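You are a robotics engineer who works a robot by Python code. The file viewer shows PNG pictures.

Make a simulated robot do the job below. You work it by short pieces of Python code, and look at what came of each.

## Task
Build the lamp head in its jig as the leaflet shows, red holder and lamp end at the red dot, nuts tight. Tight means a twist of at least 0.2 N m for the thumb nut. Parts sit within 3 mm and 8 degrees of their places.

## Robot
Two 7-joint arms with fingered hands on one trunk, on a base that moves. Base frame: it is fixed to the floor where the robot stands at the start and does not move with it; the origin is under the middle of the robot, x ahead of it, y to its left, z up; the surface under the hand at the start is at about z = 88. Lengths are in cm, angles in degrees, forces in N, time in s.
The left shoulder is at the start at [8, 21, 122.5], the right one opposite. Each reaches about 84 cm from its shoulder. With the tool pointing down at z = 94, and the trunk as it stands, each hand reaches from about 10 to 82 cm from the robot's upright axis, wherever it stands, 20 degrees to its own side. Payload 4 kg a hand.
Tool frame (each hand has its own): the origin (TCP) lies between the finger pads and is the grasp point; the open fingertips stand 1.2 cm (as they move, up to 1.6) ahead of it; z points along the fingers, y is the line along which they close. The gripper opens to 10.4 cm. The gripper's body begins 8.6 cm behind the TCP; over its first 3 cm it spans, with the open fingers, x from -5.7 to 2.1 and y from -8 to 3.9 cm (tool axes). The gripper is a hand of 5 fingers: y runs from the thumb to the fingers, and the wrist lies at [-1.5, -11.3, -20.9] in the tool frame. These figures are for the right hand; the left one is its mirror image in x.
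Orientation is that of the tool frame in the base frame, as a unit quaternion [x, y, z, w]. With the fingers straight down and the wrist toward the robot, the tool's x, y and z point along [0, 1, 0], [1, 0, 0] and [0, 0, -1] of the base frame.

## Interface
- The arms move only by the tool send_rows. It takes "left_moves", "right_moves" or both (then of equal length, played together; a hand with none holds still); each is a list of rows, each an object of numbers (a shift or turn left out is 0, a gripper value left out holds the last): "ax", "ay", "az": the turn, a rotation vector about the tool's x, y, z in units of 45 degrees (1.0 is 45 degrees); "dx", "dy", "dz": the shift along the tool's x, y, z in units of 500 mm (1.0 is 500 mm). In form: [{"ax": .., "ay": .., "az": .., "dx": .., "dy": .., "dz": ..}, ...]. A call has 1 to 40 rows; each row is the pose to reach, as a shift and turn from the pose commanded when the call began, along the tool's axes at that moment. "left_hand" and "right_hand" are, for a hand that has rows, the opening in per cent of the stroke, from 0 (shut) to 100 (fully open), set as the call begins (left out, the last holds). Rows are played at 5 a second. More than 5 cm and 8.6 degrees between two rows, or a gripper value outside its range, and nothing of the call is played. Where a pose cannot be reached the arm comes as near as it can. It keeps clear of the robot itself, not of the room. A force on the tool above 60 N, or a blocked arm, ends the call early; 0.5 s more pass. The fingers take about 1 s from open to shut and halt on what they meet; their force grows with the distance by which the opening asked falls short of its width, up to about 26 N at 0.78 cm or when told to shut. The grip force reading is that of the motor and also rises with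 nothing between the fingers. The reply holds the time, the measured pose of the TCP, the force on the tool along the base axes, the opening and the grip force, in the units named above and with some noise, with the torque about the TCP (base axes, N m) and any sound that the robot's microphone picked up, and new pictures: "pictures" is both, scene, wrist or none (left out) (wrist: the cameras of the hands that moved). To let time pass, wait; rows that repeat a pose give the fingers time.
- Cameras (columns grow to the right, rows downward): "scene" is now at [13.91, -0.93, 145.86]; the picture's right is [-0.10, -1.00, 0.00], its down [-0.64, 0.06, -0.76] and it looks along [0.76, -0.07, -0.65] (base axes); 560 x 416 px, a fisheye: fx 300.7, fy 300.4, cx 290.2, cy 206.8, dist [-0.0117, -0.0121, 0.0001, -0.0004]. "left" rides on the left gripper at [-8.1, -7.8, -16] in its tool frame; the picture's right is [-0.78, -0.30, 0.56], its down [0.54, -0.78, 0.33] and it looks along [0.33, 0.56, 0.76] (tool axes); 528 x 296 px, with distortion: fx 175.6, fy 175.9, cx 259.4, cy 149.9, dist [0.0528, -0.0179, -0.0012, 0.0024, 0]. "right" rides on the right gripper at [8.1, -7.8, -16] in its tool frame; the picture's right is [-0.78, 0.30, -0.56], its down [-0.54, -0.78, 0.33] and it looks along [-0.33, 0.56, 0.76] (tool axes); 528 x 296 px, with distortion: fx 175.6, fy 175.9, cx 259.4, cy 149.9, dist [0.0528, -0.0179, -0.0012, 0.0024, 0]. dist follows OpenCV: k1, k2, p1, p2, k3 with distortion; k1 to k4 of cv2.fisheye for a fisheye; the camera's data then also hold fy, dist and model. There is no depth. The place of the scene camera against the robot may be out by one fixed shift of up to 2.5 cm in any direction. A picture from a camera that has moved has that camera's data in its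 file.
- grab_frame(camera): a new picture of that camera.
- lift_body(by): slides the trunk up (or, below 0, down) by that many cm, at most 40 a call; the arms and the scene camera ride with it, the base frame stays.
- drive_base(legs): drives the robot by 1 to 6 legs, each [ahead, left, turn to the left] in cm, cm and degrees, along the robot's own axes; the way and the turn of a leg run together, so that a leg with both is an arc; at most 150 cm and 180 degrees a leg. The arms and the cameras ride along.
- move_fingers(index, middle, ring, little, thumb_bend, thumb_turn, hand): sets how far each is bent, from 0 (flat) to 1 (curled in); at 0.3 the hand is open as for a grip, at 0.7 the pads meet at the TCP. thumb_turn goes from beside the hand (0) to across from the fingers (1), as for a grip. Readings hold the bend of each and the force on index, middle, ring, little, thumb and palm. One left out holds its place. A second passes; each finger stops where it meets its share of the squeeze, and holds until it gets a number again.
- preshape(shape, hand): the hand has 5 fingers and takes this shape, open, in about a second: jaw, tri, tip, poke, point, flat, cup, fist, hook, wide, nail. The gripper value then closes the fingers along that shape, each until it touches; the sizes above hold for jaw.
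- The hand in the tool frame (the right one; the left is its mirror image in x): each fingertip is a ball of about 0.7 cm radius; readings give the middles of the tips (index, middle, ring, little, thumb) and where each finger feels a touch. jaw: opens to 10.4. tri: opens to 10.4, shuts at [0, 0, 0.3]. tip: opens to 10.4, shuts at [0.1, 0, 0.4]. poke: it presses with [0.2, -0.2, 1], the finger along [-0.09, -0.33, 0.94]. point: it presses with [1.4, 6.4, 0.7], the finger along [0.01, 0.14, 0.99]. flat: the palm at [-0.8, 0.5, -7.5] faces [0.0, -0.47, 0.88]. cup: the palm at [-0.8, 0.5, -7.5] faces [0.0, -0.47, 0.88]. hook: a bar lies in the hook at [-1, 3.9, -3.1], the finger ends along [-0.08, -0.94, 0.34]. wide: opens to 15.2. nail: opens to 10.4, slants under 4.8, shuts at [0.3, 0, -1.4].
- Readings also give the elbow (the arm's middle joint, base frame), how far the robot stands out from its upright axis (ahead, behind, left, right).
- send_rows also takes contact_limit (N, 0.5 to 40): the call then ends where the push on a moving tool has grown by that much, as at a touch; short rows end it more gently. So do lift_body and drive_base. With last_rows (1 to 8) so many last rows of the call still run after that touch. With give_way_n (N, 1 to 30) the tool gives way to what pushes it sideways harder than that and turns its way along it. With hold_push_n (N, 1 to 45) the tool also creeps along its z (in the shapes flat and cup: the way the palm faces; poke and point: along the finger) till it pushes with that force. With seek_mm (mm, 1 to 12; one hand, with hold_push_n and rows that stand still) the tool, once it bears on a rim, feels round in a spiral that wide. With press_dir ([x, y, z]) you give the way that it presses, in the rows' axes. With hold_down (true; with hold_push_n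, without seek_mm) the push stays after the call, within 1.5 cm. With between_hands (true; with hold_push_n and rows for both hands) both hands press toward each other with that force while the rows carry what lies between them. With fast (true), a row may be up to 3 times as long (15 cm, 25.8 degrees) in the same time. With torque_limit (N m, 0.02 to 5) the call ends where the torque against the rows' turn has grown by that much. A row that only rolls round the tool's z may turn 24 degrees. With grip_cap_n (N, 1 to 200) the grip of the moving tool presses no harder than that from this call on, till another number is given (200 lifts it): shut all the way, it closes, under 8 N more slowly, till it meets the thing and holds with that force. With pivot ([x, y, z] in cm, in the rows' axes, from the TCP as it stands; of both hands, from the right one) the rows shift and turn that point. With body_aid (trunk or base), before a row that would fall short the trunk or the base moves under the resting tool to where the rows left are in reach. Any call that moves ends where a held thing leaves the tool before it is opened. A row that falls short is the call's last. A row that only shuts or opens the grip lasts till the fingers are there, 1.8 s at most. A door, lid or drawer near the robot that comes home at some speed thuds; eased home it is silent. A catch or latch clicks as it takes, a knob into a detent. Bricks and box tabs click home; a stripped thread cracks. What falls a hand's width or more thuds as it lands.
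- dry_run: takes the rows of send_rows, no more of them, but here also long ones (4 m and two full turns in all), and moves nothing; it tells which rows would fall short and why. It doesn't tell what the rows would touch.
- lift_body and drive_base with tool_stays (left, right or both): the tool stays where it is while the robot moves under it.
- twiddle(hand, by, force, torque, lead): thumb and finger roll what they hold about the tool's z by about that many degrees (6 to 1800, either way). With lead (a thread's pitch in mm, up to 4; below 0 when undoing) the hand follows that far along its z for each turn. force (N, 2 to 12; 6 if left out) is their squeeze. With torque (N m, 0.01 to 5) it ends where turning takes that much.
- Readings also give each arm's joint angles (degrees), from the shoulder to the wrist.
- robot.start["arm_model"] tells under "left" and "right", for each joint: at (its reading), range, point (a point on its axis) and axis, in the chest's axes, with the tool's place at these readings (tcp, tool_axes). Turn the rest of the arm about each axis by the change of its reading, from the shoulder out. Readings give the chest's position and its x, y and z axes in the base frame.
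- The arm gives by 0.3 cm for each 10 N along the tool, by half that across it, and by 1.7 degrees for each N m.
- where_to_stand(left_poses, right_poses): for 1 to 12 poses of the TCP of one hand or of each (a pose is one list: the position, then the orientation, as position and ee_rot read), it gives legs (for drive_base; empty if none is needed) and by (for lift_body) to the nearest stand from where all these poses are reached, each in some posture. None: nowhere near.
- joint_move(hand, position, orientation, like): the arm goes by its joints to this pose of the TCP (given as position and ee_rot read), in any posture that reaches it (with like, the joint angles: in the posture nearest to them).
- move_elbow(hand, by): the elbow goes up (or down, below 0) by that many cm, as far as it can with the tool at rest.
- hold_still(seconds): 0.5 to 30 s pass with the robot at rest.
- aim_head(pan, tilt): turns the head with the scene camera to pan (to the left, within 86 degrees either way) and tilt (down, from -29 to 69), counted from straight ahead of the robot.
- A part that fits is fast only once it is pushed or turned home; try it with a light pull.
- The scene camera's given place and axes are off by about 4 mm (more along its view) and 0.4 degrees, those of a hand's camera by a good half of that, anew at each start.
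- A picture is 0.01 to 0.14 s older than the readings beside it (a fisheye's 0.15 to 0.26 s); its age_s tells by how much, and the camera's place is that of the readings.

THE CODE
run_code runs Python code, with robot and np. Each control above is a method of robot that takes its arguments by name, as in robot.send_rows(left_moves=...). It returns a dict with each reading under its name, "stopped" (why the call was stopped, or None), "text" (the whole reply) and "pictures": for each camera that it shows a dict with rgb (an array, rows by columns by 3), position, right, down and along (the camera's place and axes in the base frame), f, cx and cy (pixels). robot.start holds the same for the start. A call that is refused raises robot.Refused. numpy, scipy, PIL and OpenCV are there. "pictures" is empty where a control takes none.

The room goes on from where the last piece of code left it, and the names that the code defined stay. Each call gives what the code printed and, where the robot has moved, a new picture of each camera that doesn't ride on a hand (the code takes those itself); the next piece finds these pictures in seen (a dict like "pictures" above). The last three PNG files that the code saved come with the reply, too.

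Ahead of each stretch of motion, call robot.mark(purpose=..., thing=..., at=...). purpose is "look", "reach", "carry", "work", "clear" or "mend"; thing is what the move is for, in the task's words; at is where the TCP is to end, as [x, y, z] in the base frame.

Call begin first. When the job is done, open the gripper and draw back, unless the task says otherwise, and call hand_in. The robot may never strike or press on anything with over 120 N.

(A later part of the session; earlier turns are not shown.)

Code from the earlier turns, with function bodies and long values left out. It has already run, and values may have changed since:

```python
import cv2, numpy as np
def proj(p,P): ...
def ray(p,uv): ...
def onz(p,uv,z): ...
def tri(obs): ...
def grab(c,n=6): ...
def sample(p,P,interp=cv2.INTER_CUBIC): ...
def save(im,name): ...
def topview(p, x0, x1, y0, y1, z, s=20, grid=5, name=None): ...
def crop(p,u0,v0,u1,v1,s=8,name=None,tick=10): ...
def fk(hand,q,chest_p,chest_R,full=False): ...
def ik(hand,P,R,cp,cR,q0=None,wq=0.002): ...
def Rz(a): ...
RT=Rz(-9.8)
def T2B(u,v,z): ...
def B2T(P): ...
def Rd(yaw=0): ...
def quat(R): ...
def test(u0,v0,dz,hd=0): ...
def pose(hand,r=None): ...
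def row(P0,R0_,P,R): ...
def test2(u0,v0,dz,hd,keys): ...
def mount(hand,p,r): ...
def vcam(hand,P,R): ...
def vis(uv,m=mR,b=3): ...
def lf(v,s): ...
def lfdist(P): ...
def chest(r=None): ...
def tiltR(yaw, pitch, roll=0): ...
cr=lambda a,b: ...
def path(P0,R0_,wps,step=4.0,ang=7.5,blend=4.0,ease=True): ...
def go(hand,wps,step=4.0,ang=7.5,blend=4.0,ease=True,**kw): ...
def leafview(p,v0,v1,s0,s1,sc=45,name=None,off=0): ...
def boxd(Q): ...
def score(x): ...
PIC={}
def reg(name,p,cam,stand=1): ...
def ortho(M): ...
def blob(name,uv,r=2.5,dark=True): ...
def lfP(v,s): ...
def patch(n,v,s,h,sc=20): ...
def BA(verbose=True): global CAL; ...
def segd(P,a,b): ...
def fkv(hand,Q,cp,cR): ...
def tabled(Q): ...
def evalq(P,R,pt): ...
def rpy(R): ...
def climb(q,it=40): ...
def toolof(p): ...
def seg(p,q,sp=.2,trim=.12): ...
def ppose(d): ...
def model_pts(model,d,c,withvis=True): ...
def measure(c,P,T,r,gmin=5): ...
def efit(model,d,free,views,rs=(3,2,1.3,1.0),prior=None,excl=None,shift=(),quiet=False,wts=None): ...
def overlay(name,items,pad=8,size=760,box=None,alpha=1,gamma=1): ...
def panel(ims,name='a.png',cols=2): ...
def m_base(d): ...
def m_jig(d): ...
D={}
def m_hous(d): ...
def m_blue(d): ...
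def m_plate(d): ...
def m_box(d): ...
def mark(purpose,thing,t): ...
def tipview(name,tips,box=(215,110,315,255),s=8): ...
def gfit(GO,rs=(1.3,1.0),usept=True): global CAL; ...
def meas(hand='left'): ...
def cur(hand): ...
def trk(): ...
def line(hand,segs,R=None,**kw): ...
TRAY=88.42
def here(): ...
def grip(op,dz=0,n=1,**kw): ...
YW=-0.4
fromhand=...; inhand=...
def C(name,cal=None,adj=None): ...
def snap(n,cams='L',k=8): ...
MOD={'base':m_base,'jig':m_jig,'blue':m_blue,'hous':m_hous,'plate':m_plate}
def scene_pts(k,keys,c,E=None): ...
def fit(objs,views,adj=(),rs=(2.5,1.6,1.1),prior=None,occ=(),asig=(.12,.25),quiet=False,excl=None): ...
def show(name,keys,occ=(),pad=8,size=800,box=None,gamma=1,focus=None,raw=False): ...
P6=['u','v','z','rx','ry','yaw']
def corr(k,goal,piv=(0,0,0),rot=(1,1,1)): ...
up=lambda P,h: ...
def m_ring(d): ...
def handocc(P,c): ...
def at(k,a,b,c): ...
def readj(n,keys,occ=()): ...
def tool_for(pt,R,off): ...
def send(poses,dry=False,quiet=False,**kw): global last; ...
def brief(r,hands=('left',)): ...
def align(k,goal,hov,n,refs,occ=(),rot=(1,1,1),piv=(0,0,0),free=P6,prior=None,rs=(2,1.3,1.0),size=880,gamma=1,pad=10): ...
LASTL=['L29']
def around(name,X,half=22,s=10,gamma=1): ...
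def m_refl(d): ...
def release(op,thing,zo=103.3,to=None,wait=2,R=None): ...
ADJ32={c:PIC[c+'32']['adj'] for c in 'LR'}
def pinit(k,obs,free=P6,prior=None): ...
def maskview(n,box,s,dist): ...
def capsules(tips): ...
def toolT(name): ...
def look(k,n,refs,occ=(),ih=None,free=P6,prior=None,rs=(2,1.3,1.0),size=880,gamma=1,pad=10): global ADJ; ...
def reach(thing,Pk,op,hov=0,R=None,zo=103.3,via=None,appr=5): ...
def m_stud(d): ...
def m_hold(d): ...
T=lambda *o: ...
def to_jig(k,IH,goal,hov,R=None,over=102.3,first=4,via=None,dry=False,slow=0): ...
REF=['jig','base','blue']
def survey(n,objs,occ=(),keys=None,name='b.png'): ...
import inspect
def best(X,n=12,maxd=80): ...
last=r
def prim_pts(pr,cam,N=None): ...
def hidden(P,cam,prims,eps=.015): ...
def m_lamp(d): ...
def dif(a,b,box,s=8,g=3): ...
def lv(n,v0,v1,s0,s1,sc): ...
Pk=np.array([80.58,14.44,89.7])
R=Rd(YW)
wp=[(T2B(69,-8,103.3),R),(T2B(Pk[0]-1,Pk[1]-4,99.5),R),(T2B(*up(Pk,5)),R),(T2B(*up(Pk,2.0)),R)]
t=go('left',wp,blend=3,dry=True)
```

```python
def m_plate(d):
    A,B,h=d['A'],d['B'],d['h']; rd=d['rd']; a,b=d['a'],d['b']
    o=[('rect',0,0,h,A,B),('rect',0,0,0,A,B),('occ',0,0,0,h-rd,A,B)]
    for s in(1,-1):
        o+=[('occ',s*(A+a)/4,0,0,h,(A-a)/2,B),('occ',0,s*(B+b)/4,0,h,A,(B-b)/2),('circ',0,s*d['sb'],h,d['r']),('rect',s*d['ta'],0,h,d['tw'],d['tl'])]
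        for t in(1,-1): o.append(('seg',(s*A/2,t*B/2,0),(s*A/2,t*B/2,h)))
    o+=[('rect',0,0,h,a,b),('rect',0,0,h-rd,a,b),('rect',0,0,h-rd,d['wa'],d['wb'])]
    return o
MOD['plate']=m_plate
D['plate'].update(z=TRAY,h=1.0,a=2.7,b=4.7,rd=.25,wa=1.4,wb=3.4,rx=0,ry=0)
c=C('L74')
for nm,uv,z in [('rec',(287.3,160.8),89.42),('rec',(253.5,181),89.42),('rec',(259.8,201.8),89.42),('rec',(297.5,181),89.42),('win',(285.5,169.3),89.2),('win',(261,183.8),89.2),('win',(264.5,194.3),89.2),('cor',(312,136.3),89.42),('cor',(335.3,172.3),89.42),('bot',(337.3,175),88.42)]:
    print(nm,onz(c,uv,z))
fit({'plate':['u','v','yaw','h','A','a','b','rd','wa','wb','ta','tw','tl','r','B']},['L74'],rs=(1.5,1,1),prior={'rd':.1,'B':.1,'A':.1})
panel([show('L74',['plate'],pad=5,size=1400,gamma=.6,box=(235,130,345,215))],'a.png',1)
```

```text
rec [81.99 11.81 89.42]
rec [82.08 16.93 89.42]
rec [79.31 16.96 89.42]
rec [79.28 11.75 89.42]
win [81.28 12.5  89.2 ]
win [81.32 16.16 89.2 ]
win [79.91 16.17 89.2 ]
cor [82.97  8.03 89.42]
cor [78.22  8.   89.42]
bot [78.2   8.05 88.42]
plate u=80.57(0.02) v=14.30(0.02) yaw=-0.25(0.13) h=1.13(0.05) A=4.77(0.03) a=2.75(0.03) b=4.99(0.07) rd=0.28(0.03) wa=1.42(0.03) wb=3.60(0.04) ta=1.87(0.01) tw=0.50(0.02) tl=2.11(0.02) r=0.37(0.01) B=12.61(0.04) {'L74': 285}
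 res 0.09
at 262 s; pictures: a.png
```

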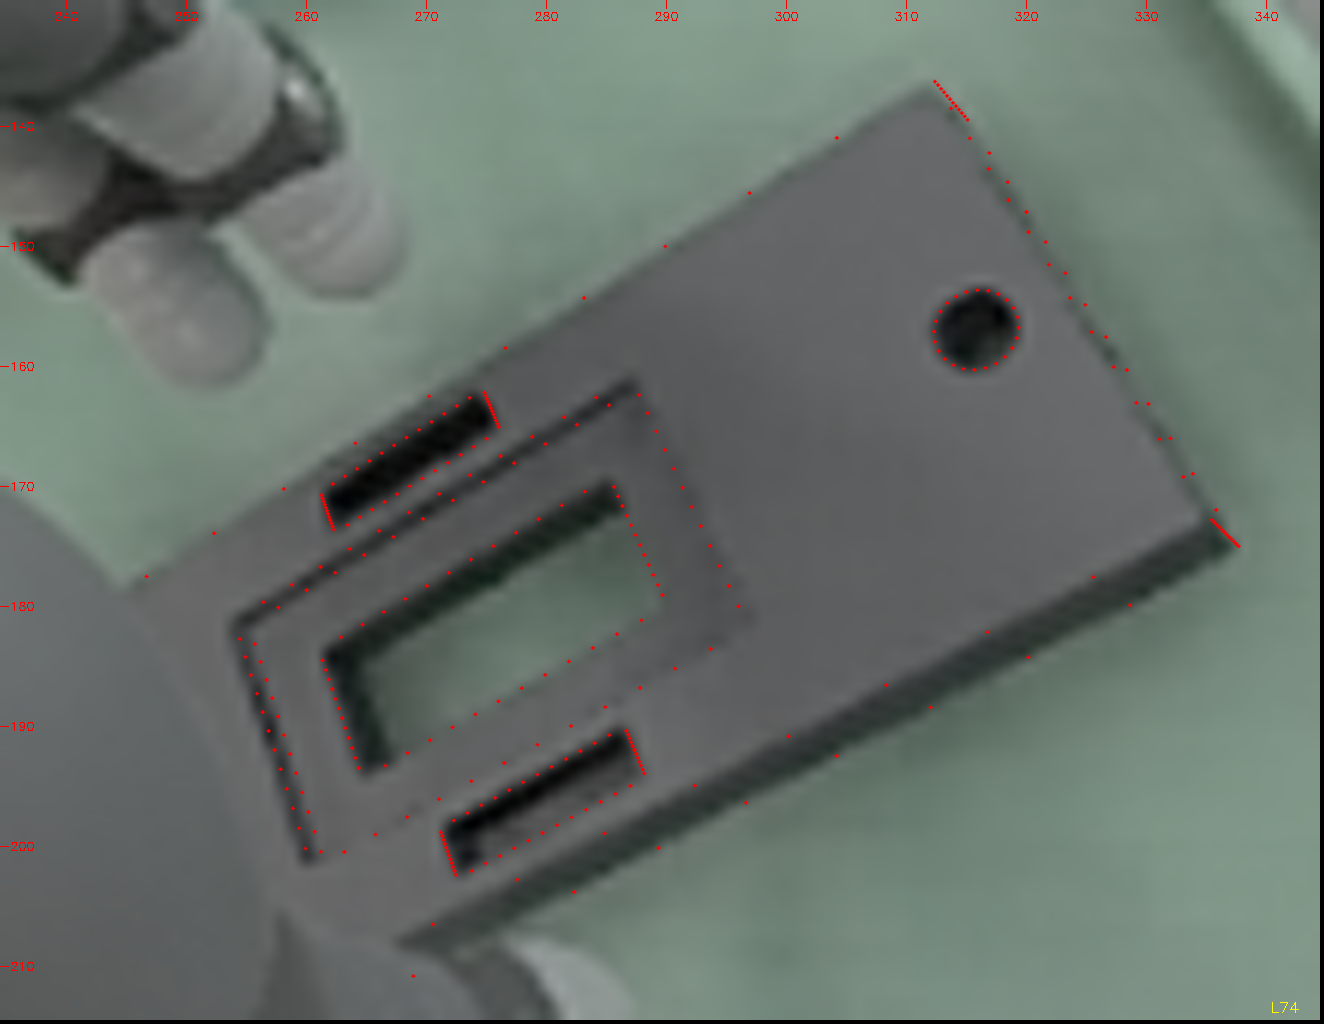

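```python
def goto_cam(name,Pcam):
    """commanded target (table) so that the TCP as the camera frame sees it lands on Pcam"""
    return here()+(np.array(Pcam,float)-toolT(name)[0])
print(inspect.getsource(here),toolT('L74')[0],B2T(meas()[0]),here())
Rp=tiltR(-.25,1.2,0.3)
Pc=goto_cam('L74',[80.57+.05,14.30,0]); Pc[2]=89.61+.18
line('left',[(up(Pc,.4),.7),(up(Pc,-.25),.12)],R=Rp,contact_limit=2)
r=grip(0,n=1,grip_cap_n=12,hold_push_n=1.5)
```

```text
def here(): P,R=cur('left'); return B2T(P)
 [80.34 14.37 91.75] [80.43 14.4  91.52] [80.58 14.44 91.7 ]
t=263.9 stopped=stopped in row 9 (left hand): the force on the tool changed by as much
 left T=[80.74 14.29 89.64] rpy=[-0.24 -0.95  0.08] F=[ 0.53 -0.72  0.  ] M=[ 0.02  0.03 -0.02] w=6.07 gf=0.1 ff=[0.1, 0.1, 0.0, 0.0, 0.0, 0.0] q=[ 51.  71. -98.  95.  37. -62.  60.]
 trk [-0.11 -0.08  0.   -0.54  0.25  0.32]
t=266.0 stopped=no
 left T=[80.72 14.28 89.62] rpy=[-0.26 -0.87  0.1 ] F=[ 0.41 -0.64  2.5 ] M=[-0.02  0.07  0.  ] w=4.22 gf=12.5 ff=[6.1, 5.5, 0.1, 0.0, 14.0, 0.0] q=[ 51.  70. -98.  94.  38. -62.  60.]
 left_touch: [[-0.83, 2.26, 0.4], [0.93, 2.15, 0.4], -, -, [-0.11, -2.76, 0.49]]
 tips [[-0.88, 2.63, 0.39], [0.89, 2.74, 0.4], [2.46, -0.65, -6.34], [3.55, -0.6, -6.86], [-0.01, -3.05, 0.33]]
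at 266 s; pictures: scene
```

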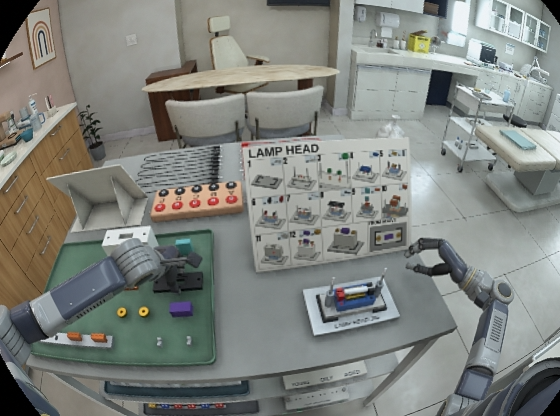

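```python
snap(75,'L',10); PIC['L75']['adj']=ADJ32['L'].copy()
fit({'plate':['u','v','yaw']},['L75'],rs=(3,2,1.2)); IH0=inhand(D['plate'],'L75'); print(IH0)
mark('carry','black plate',[67.8,-25,96.85])
P=here()
line('left',[(up(P,1),.5),(up(P,4),1.5)])
snap(76,'L',10); PIC['L76']['adj']=ADJ32['L'].copy()
D['plate']=fromhand(D['plate'],IH0,'L76'); print({p:round(D['plate'][p],2) for p in P6})
fit({'plate':P6},['L76'],rs=(3,2,1.2,1),prior={'z':.1,'rx':3,'ry':3}); IH=inhand(D['plate'],'L76'); print(IH); LASTL[0]='L76'
panel([show('L76',['plate'],pad=10,size=1100,gamma=.6)],'a.png',1)
```

```text
plate u=80.44(0.01) v=14.37(0.01) yaw=-0.34(0.12) {'L75': 250}
 res 0.1
(array([ 0.12, -0.22,  1.43]), array([[-0.01,  1.  ,  0.  ],
       [ 1.  ,  0.01,  0.02],
       [ 0.02,  0.  , -1.  ]]))
t=267.3 stopped=no
 left T=[80.6  14.29 93.51] rpy=[-0.29 -1.    0.  ] F=[-0.09 -1.23 -0.5 ] M=[ 0.01 -0.03  0.01] w=4.18 gf=12.2 ff=[6.2, 5.3, 0.0, 0.0, 11.4, 0.0] q=[ 51.  74. -93.  98.  42. -66.  59.]
 left_touch: [[-0.89, 2.23, 0.38], [0.84, 2.16, 0.46], -, -, [-0.06, -2.6, 0.26]]
 trk [-0.25 -0.08 -0.11 -0.59  0.2   0.24]
{'u': np.float64(80.33), 'v': np.float64(14.38), 'z': np.float64(92.31), 'rx': np.float64(-0.03), 'ry': np.float64(-0.13), 'yaw': np.float64(-0.43)}
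plate u=80.32(0.02) v=14.36(0.01) z=92.30(0.03) rx=0.48(0.37) ry=0.13(0.47) yaw=0.12(0.16) {'L76': 249}
 res 0.12
(array([ 0.11, -0.23,  1.44]), array([[ 0.  ,  1.  , -0.01],
       [ 1.  ,  0.  ,  0.02],
       [ 0.02, -0.01, -1.  ]]))
at 267 s; pictures: scene, a.png
```

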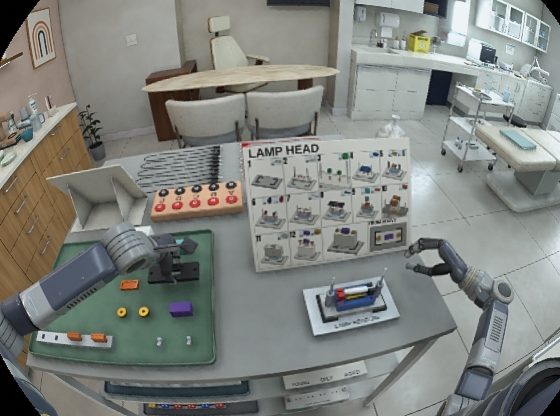

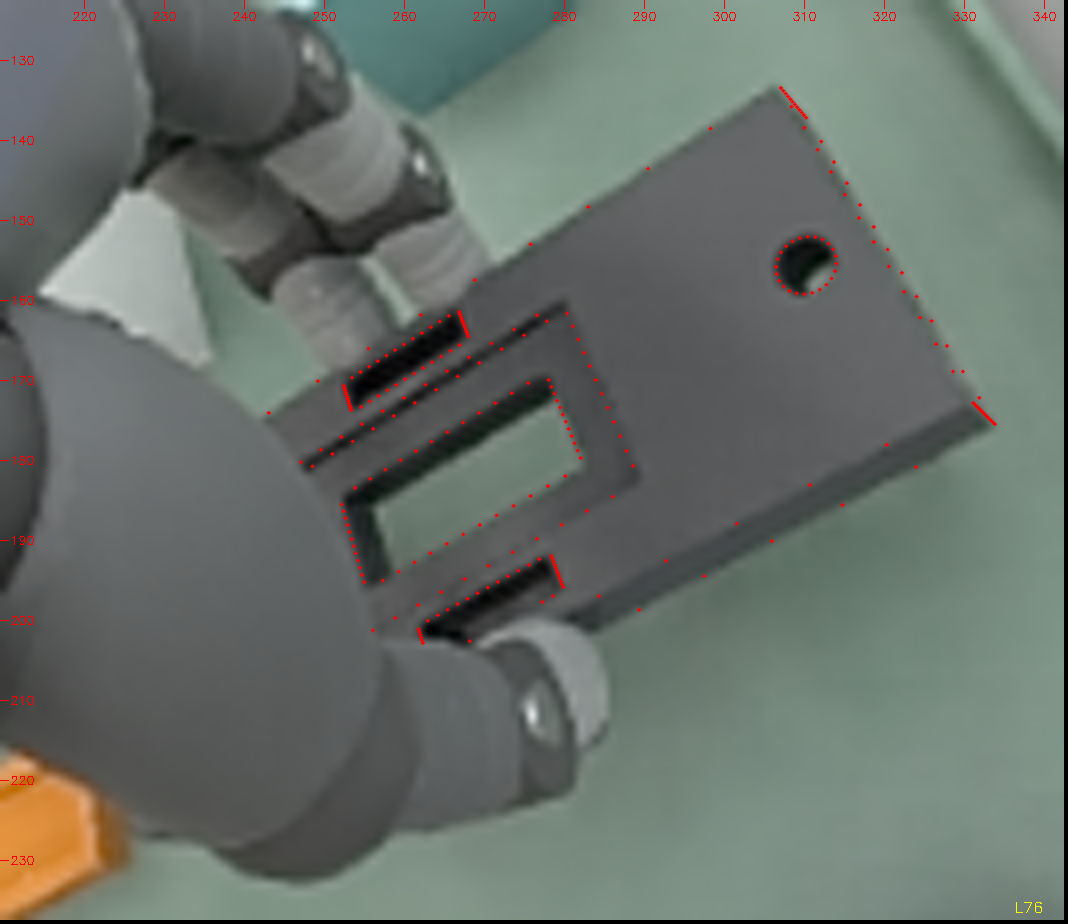

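```python
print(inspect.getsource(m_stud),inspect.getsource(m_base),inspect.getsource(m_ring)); print(D['stL'],D['stR'],D['base'],D['sp1'],D['sp2'])
for V in (['L73','R73'],['L67','R67'],['L73','R73','S73']):
    fit({'stR':['u','v','z'],'stL':['u','v','z']},V,occ=['sp1','sp2','lamp','red','black'],rs=(2,1.3,1))
panel([show(n,[k],occ=['sp1','sp2'],pad=6,size=600) for k in ['stL','stR'] for n in ['L73','R73','S73']],cols=3)
```

```text
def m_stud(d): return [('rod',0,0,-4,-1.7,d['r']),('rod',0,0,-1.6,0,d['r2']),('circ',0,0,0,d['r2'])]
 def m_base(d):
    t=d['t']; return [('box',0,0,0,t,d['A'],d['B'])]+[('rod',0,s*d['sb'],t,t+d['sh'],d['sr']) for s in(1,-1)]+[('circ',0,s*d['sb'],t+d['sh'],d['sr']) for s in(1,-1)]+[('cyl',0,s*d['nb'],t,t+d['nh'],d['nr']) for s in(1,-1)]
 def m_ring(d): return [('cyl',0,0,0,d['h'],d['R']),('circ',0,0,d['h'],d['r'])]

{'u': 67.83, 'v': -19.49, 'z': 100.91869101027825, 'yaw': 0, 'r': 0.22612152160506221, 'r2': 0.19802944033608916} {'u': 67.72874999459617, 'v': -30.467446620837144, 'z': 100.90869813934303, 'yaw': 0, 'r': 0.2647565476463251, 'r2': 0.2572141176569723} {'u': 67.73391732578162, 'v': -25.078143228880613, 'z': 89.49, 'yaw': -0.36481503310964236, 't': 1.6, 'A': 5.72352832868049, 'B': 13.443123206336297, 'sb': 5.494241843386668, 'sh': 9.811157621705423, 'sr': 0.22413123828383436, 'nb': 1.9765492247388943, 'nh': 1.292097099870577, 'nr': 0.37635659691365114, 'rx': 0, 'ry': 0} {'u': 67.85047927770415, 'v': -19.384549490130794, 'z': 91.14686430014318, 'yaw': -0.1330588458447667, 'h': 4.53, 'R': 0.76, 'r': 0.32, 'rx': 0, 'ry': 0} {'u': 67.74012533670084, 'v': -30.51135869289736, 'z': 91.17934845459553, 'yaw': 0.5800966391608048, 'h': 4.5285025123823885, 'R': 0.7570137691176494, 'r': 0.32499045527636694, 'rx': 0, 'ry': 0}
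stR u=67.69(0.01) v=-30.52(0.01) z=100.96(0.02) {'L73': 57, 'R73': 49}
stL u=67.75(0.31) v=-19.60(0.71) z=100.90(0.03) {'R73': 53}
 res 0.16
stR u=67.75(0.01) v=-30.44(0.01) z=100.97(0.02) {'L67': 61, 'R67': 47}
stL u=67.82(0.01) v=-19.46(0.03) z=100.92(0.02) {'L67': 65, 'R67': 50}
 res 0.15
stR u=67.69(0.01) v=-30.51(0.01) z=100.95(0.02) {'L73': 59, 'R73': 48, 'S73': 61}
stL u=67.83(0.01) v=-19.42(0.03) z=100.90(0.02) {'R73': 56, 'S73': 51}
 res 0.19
at 267 s; pictures: a.png
```

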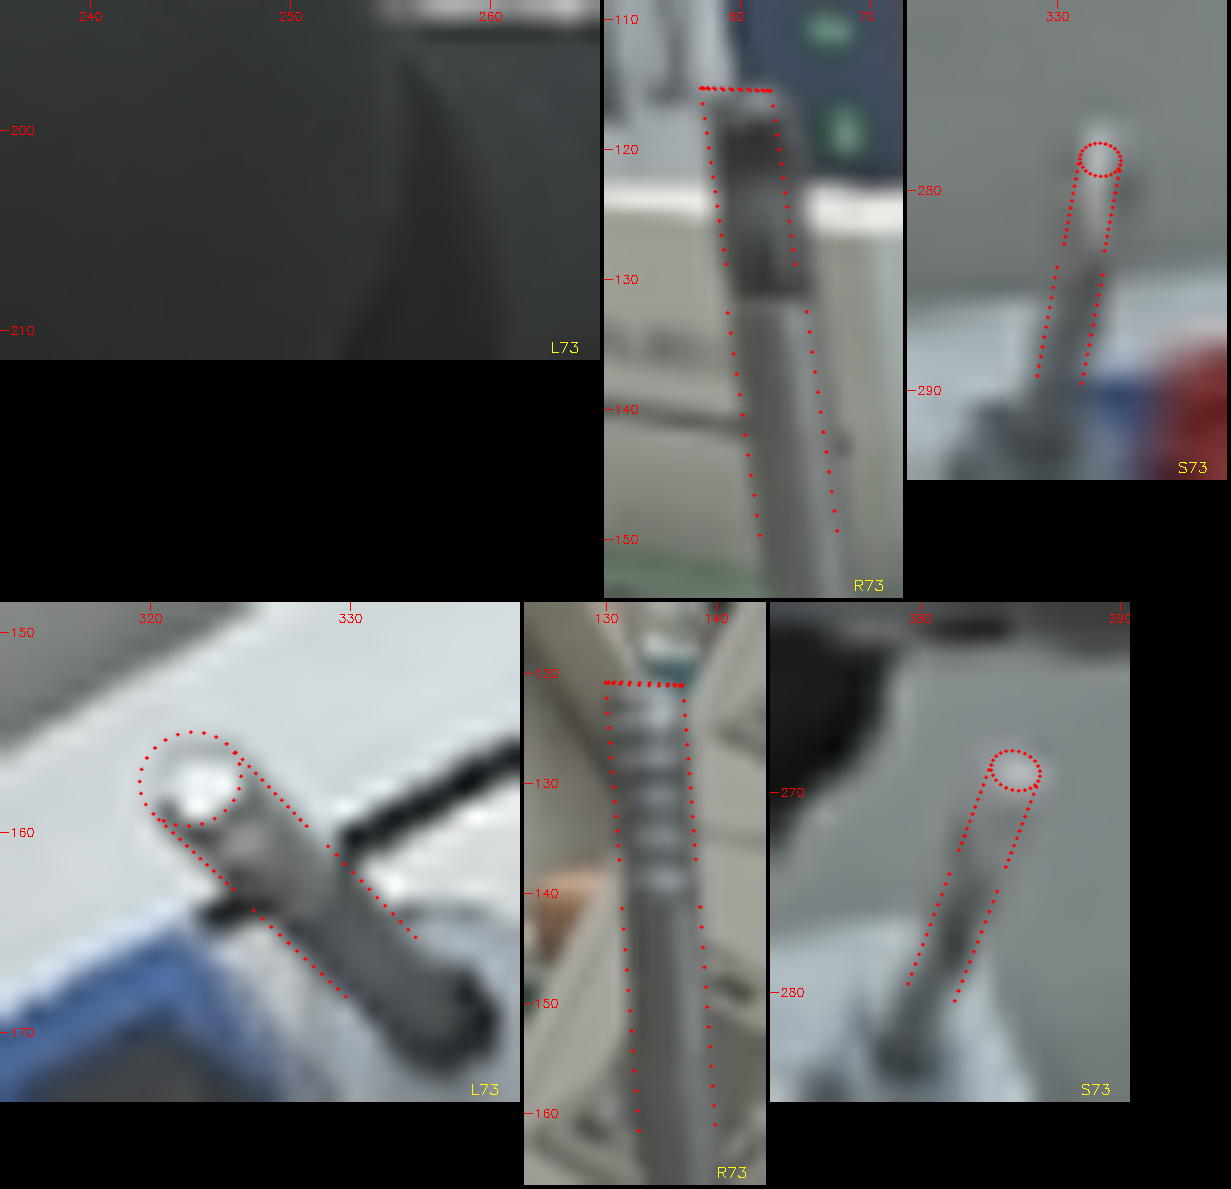

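```python
D['stR'].update(u=67.72,v=-30.48,z=100.95,r=.25,r2=.24); D['stL'].update(u=67.83,v=-19.48,z=100.92,r=.25,r2=.24)
D['base'].update(u=67.77,v=-25.03,yaw=-.35)
G=dict(u=67.775,v=-24.98,z=95.68,yaw=-.55); gp=np.array([G['u'],G['v'],G['z']])
Rp=tiltR(-.7,1.1,0.2)
Ph=tool_for(up(gp,5.9),Rp,IH[0]); print(Ph)
P=here()
wp=[(T2B(P[0]-1,P[1]-2,99),Rp),(T2B(Ph[0]+2,-6,104.3),Rp),(T2B(Ph[0],Ph[1],104.3),Rp),(T2B(*Ph),Rp)]
t=go('left',wp,blend=2,dry=True); print(t)
if 'short' not in t:
    go('left',wp,blend=2); trk()
    OCC=['refl','sp1','sp2','stL','stR','black','red','lamp']
    ADJ=dict(ADJ32); look('plate',77,REF,OCC,ih=IH,gamma=.7,prior={'rx':1,'ry':1,'yaw':1})
    print(' off',np.array([D['plate'][p]-G.get(p,0) for p in P6]))
```

```text
[ 67.97 -25.1  103.02]
every row is in reach
left fingertips at the last pose, as now bent (base frame): [[65.0, -37.8, 102.9], [65.4, -36.0, 102.9], [62.4, -33.8, 109.8], [62.6, -32.7, 110.3], [59.5, -35.9, 102.9]]
t=271.1 stopped=no
 left T=[ 68.01 -25.07 103.05] rpy=[-0.21 -0.98 -0.4 ] F=[ 0.46 -0.33 -0.1 ] M=[ 0.01  0.01 -0.02] w=4.17 gf=12.4 ff=[6.0, 5.3, 0.0, 0.0, 11.3, 0.0] q=[-22.  88. -84.  68.  48. -97.  90.]
 left_touch: [[-0.89, 2.27, 0.5], [0.92, 2.22, 0.36], -, -, [-0.14, -2.52, 0.26]]
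 trk [ 0.04  0.02  0.03 -0.4   0.12  0.29]
 pred [ 67.72 -25.   101.94   0.63   0.25  -0.42]
plate u=67.74(0.01) v=-25.06(0.01) z=101.95(0.01) rx=-0.44(0.10) ry=-0.26(0.23) yaw=-0.76(0.07) {'L77': 245, 'R77': 95}
 res 0.18
 off [-0.04 -0.08  6.27 -0.44 -0.26 -0.21]
at 271 s; pictures: scene, a.png
```

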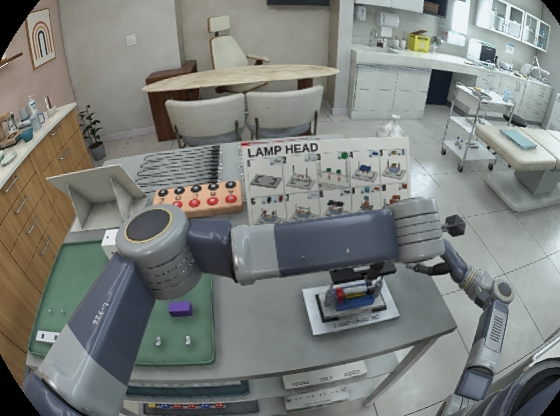

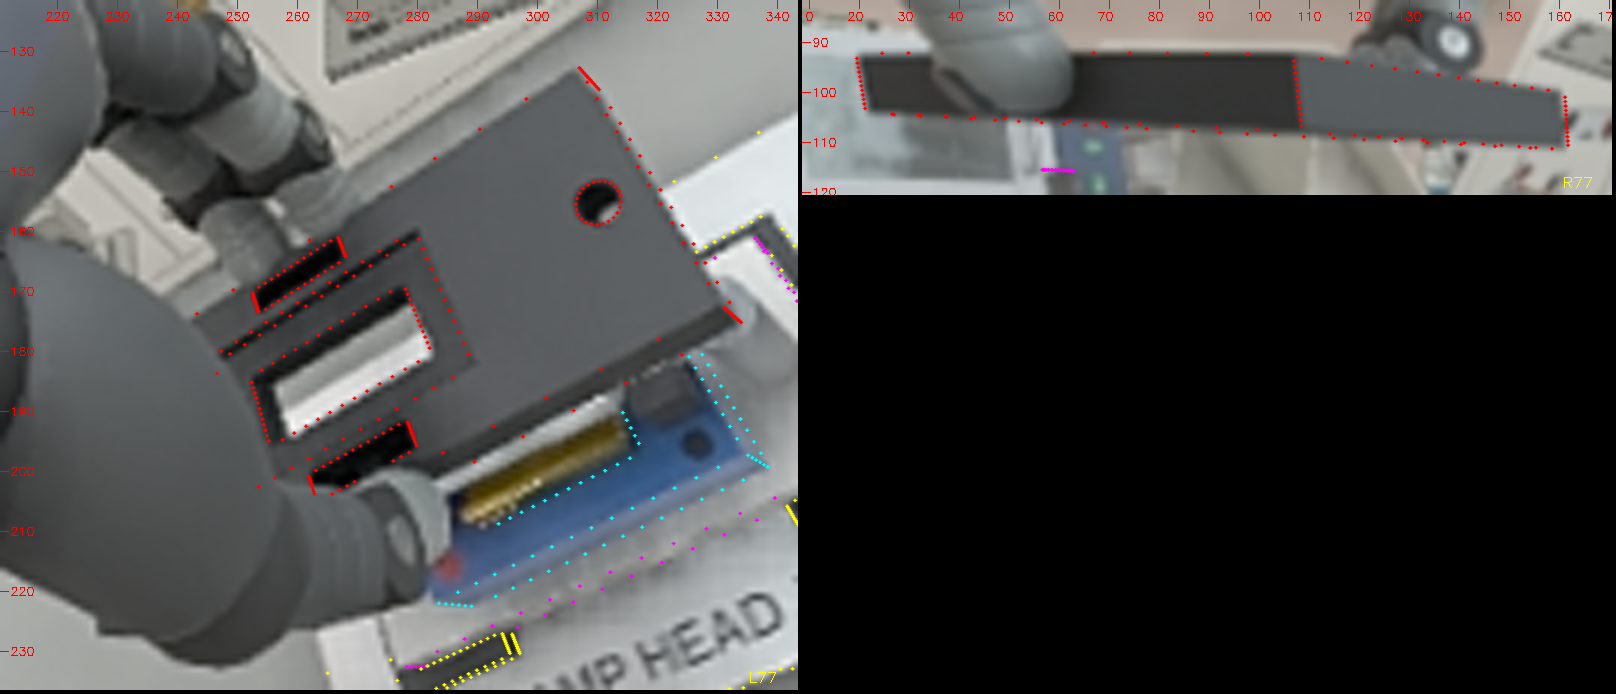

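```python
align('plate',G,5.5,78,REF,OCC,rot=(.5,.5,.7),gamma=.7,prior={'rx':1,'ry':1,'yaw':1},pad=16)
```

```text
shift [ 0.04  0.08 -0.77] turn [0.22 0.13 0.15]
t=272.3 stopped=no
 left T=[ 68.03 -24.98 102.44] rpy=[-0.02 -0.88 -0.53] F=[-0.92  0.65 -1.8 ] M=[-0.02 -0.    0.01] w=4.17 gf=11.3 ff=[6.2, 5.2, 0.1, 0.0, 11.5, 0.1] q=[-22.  87. -85.  68.  48. -96.  91.]
 left_touch: [[-1.0, 2.18, 0.46], [0.98, 2.25, 0.4], -, -, [-0.05, -2.6, 0.33]]
 trk [ 0.02  0.05  0.2  -0.44  0.1   0.01]
 pred [ 67.74 -24.9  101.19  -0.4   -0.16  -0.75]
plate u=67.73(0.01) v=-24.91(0.01) z=101.20(0.01) rx=-0.46(0.13) ry=0.32(0.26) yaw=-0.73(0.10) {'L78': 250, 'R78': 74}
 res 0.16
 off [-0.05  0.07  5.52 -0.46  0.32 -0.18]
at 272 s; pictures: scene, a.png
```

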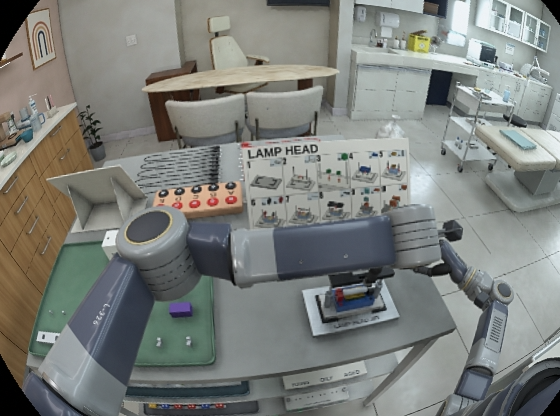

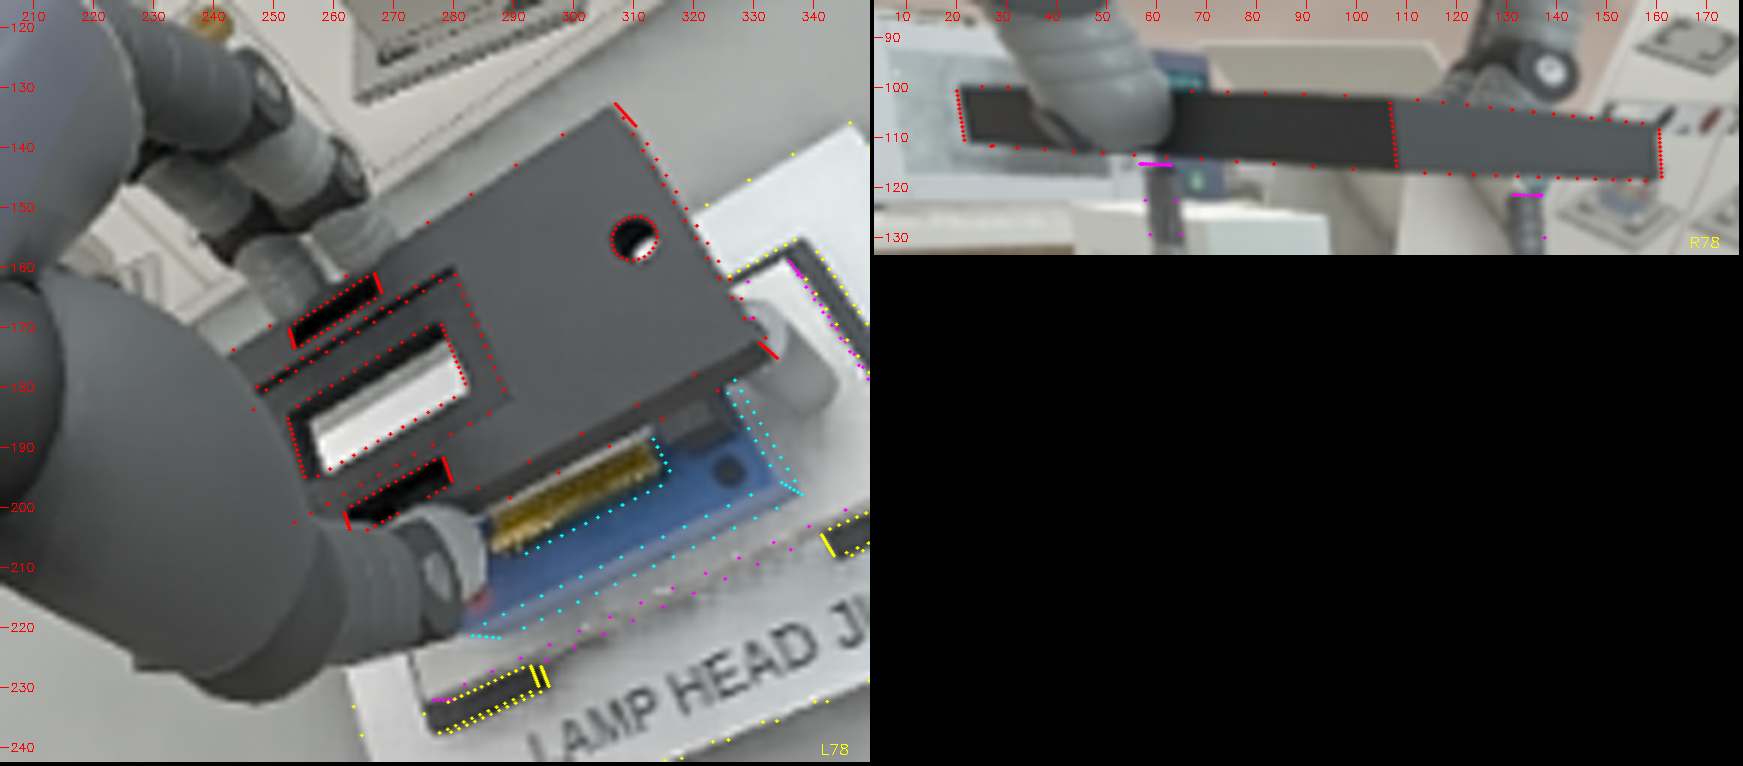

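```python
ih=inhand(D['plate'],LASTL[0]); P=here(); P1=P+np.array([.05,-.05,-.05])
r=line('left',[(P1,.2),(up(P1,-.6),.12),(up(P1,-1.8),.3)],contact_limit=3)
look('plate',79,REF,OCC,ih=ih,gamma=.7,prior={'rx':1,'ry':1,'yaw':1},pad=16)
print(' off',np.array([D['plate'][p]-G.get(p,0) for p in P6]))
```

```text
t=274.7 stopped=no
 left T=[ 68.15 -25.11 100.58] rpy=[-0.04 -0.77 -0.47] F=[ 0.73  1.04 -1.2 ] M=[0.01 0.   0.01] w=3.99 gf=12.3 ff=[5.9, 5.7, 0.0, 0.0, 11.6, 0.0] q=[-22.  85. -86.  68.  46. -94.  92.]
 left_touch: [[-0.9, 2.18, 0.39], [0.89, 2.2, 0.49], -, -, [-0.06, -2.57, 0.34]]
 trk [ 0.09 -0.03  0.19 -0.46  0.21  0.08]
 pred [ 67.8  -25.04  99.47  -0.12   0.37  -0.69]
plate u=67.81(0.01) v=-25.04(0.01) z=99.47(0.01) rx=0.75(0.11) ry=0.60(0.20) yaw=-1.30(0.09) {'L79': 239, 'R79': 206}
 res 0.22
 off [ 0.03 -0.06  3.79  0.75  0.6  -0.75]
at 275 s; pictures: scene, a.png
```

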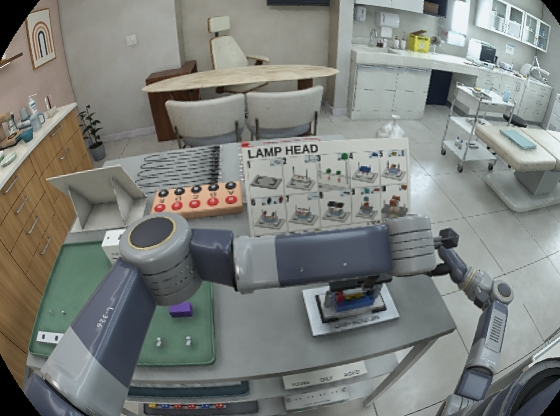

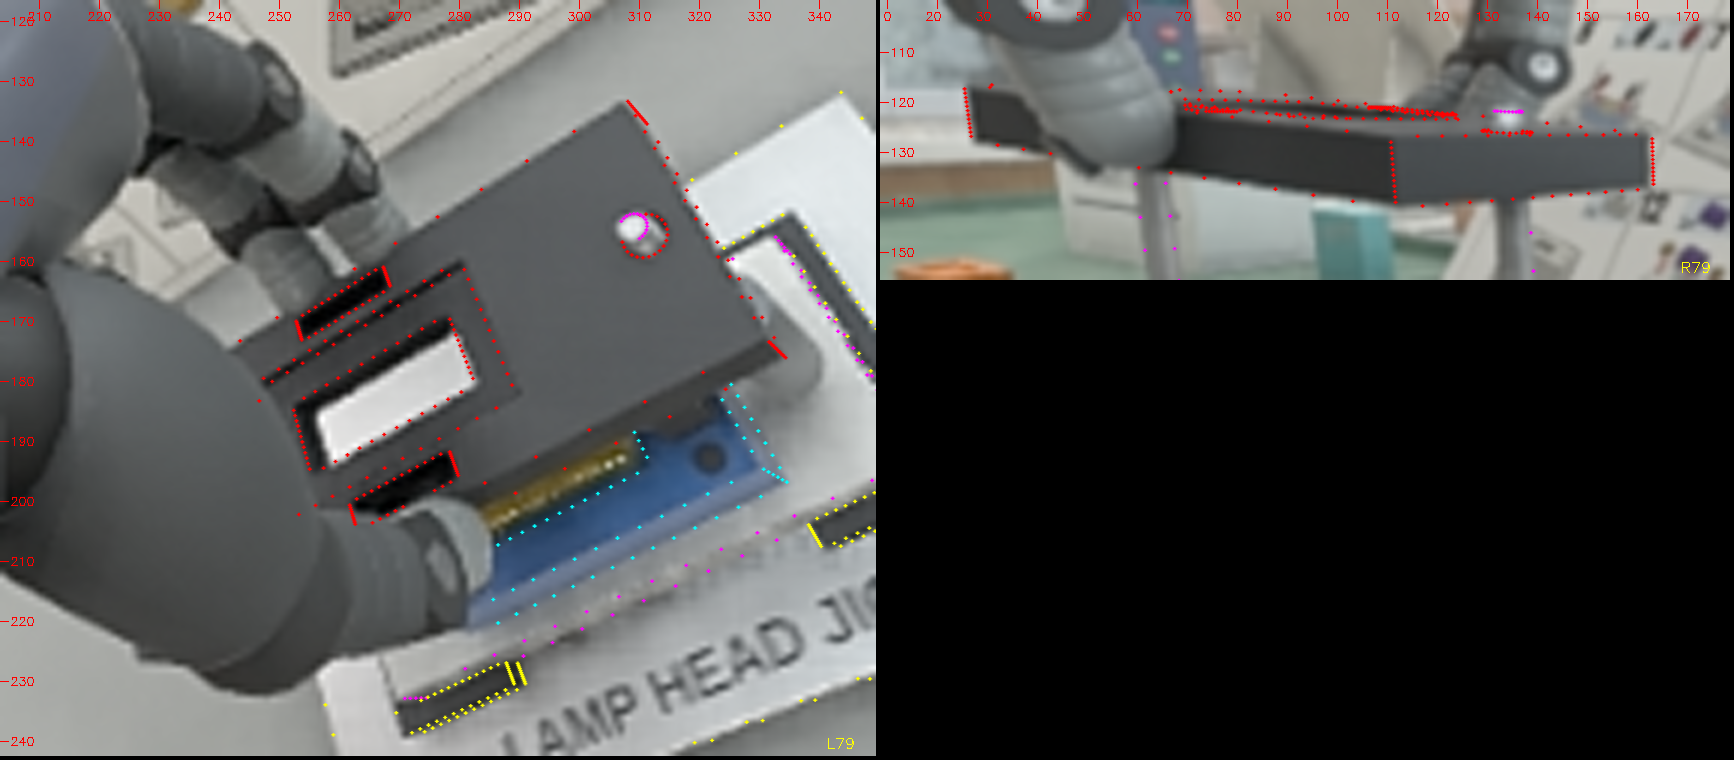

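```python
ih=inhand(D['plate'],LASTL[0]); P=here(); P1=P+np.array([-.02,.04,0])
r=line('left',[(up(P1,-3.3),.5),(up(P1,-4.1),.12)],contact_limit=3.5)
look('plate',80,REF,OCC,ih=ih,gamma=.7,prior={'rx':1,'ry':1,'yaw':1},pad=16)
print(' off',np.array([D['plate'][p]-G.get(p,0) for p in P6]))
```

```text
t=277.9 stopped=stopped in row 14 (left hand): the force on the tool changed by as muc
 left T=[ 68.05 -25.18  96.95] rpy=[-0.07 -0.82 -0.5 ] F=[ 1.25 -0.19  0.4 ] M=[-0.03 -0.02 -0.02] w=4.02 gf=11.8 ff=[6.1, 5.4, 0.1, 0.1, 11.5, 0.0] q=[-23.  82. -88.  67.  44. -91.  94.]
 left_touch: [[-0.92, 2.16, 0.37], [0.95, 2.18, 0.43], -, -, [-0.15, -2.58, 0.32]]
 trk [ 0.   -0.14  0.   -0.48  0.15  0.05]
 pred [ 67.73 -25.03  95.78   0.97   0.77  -1.16]
plate u=67.74(0.01) v=-25.06(0.01) z=95.78(0.01) rx=-0.08(0.10) ry=0.49(0.19) yaw=-0.65(0.08) {'L80': 244, 'R80': 252}
 res 0.15
 off [-0.04 -0.08  0.1  -0.08  0.49 -0.1 ]
at 278 s; pictures: scene, a.png
```

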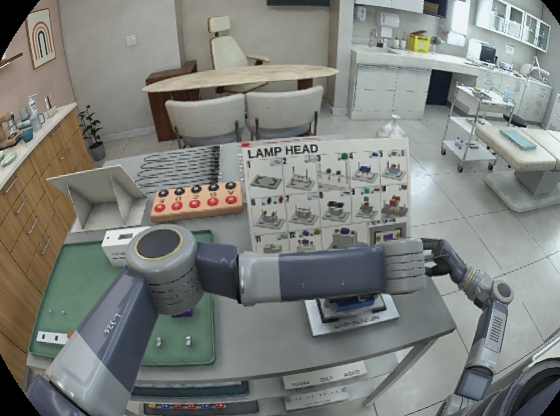

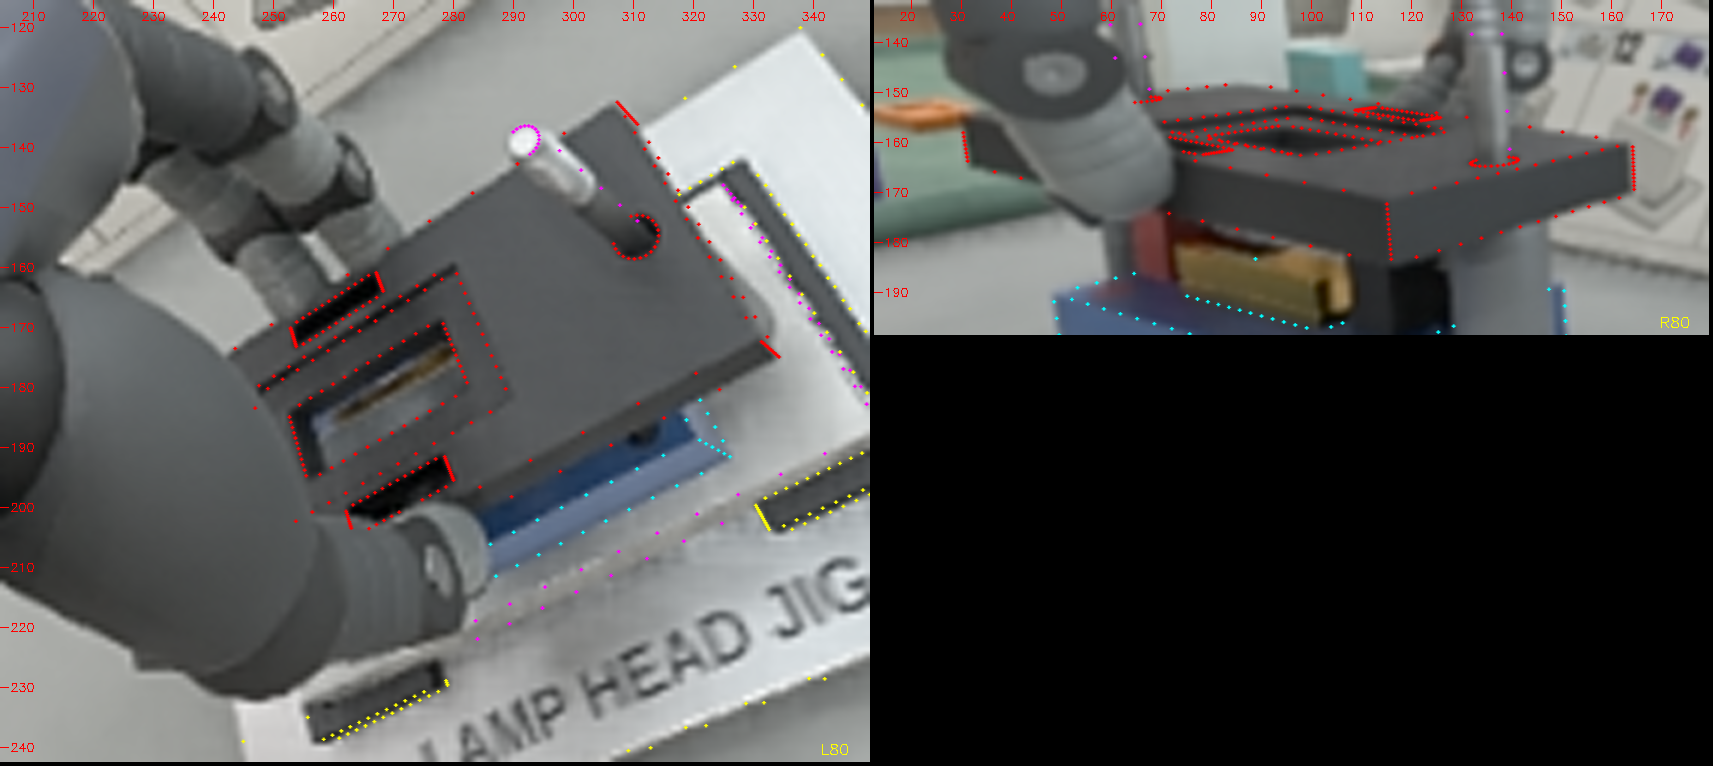

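```python
release(56,'black plate')
survey(81,{'plate':P6,'stR':['u','v','z']},occ=['sp1','sp2','stL','lamp','red','black','refl'])
for X in [(80.7,27.5,88.8),(90.7,12.7,90.5)]:
    b=best(X,6); print(b)
    panel([around(t[1],X,int(t[0]*3.5)+4,max(2,int(560/(t[0]*7+8)))) for t in b[:6]],'a.png' if X[0]<85 else 'c.png',3)
```

```text
t=280.4 stopped=no
 left T=[ 68.03 -23.96 103.17] rpy=[-0.26  0.08 -0.41] F=[-0.33 -0.46 -0.6 ] M=[-0.02 -0.01 -0.03] w=5.92 gf=0.2 ff=[0.0, 0.0, 0.1, 0.0, 0.0, 0.0] q=[-20.  88. -84.  70.  49. -96.  91.]
 trk [-0.01  0.08 -0.13 -0.26  0.08 -0.01]
plate u=67.73(0.01) v=-24.96(0.01) z=95.76(0.01) rx=-0.04(0.11) ry=0.11(0.19) yaw=-0.72(0.10) {'L81': 308, 'R81': 300}
stR u=67.71(0.02) v=-30.43(0.02) z=100.97(0.03) {'L81': 44, 'R81': 26}
 adj {'L81': array([-0.07, -0.03, -0.38,  0.05, -0.1 ,  0.05]), 'R81': array([-0.09,  0.09,  0.1 , -0.25, -0.1 , -0.01])}
 res 0.16
[(np.float64(13.5), 'L27', array([491.,  58.]), array([ 73.2,  39.5, 106. ])), (np.float64(13.4), 'L28', array([489.,  55.]), array([ 73. ,  39.6, 105.9])), (np.float64(11.4), 'L19', array([327.,  20.]), array([ 64.7,  28.6, 101.7])), (np.float64(11.3), 'L34', array([351., 132.]), array([ 72.9,  29.4, 105.2])), (np.float64(11.1), 'L22', array([330.,  25.]), array([ 64.6,  28.5, 102.3])), (np.float64(11.0), 'L33', array([354., 135.]), array([ 73.1,  29.4, 105.9]))]
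[(np.float64(7.5), 'L75', array([248., 107.]), array([ 72.7,   6.6, 105.2])), (np.float64(7.1), 'L74', array([255., 112.]), array([ 72.6,   6.8, 107.3])), (np.float64(6.7), 'L76', array([264., 120.]), array([ 72.5,   6.6, 109.1])), (np.float64(5.5), 'L69', array([224.,  48.]), array([ 56.2,   6.6, 105.9])), (np.float64(5.1), 'L68', array([233.,  58.]), array([ 56.2,   6.5, 108.5])), (np.float64(4.2), 'L17', array([110., 177.]), array([ 60.2, -34.5, 106. ]))]
at 280 s; pictures: scene, b.png, a.png, c.png
```

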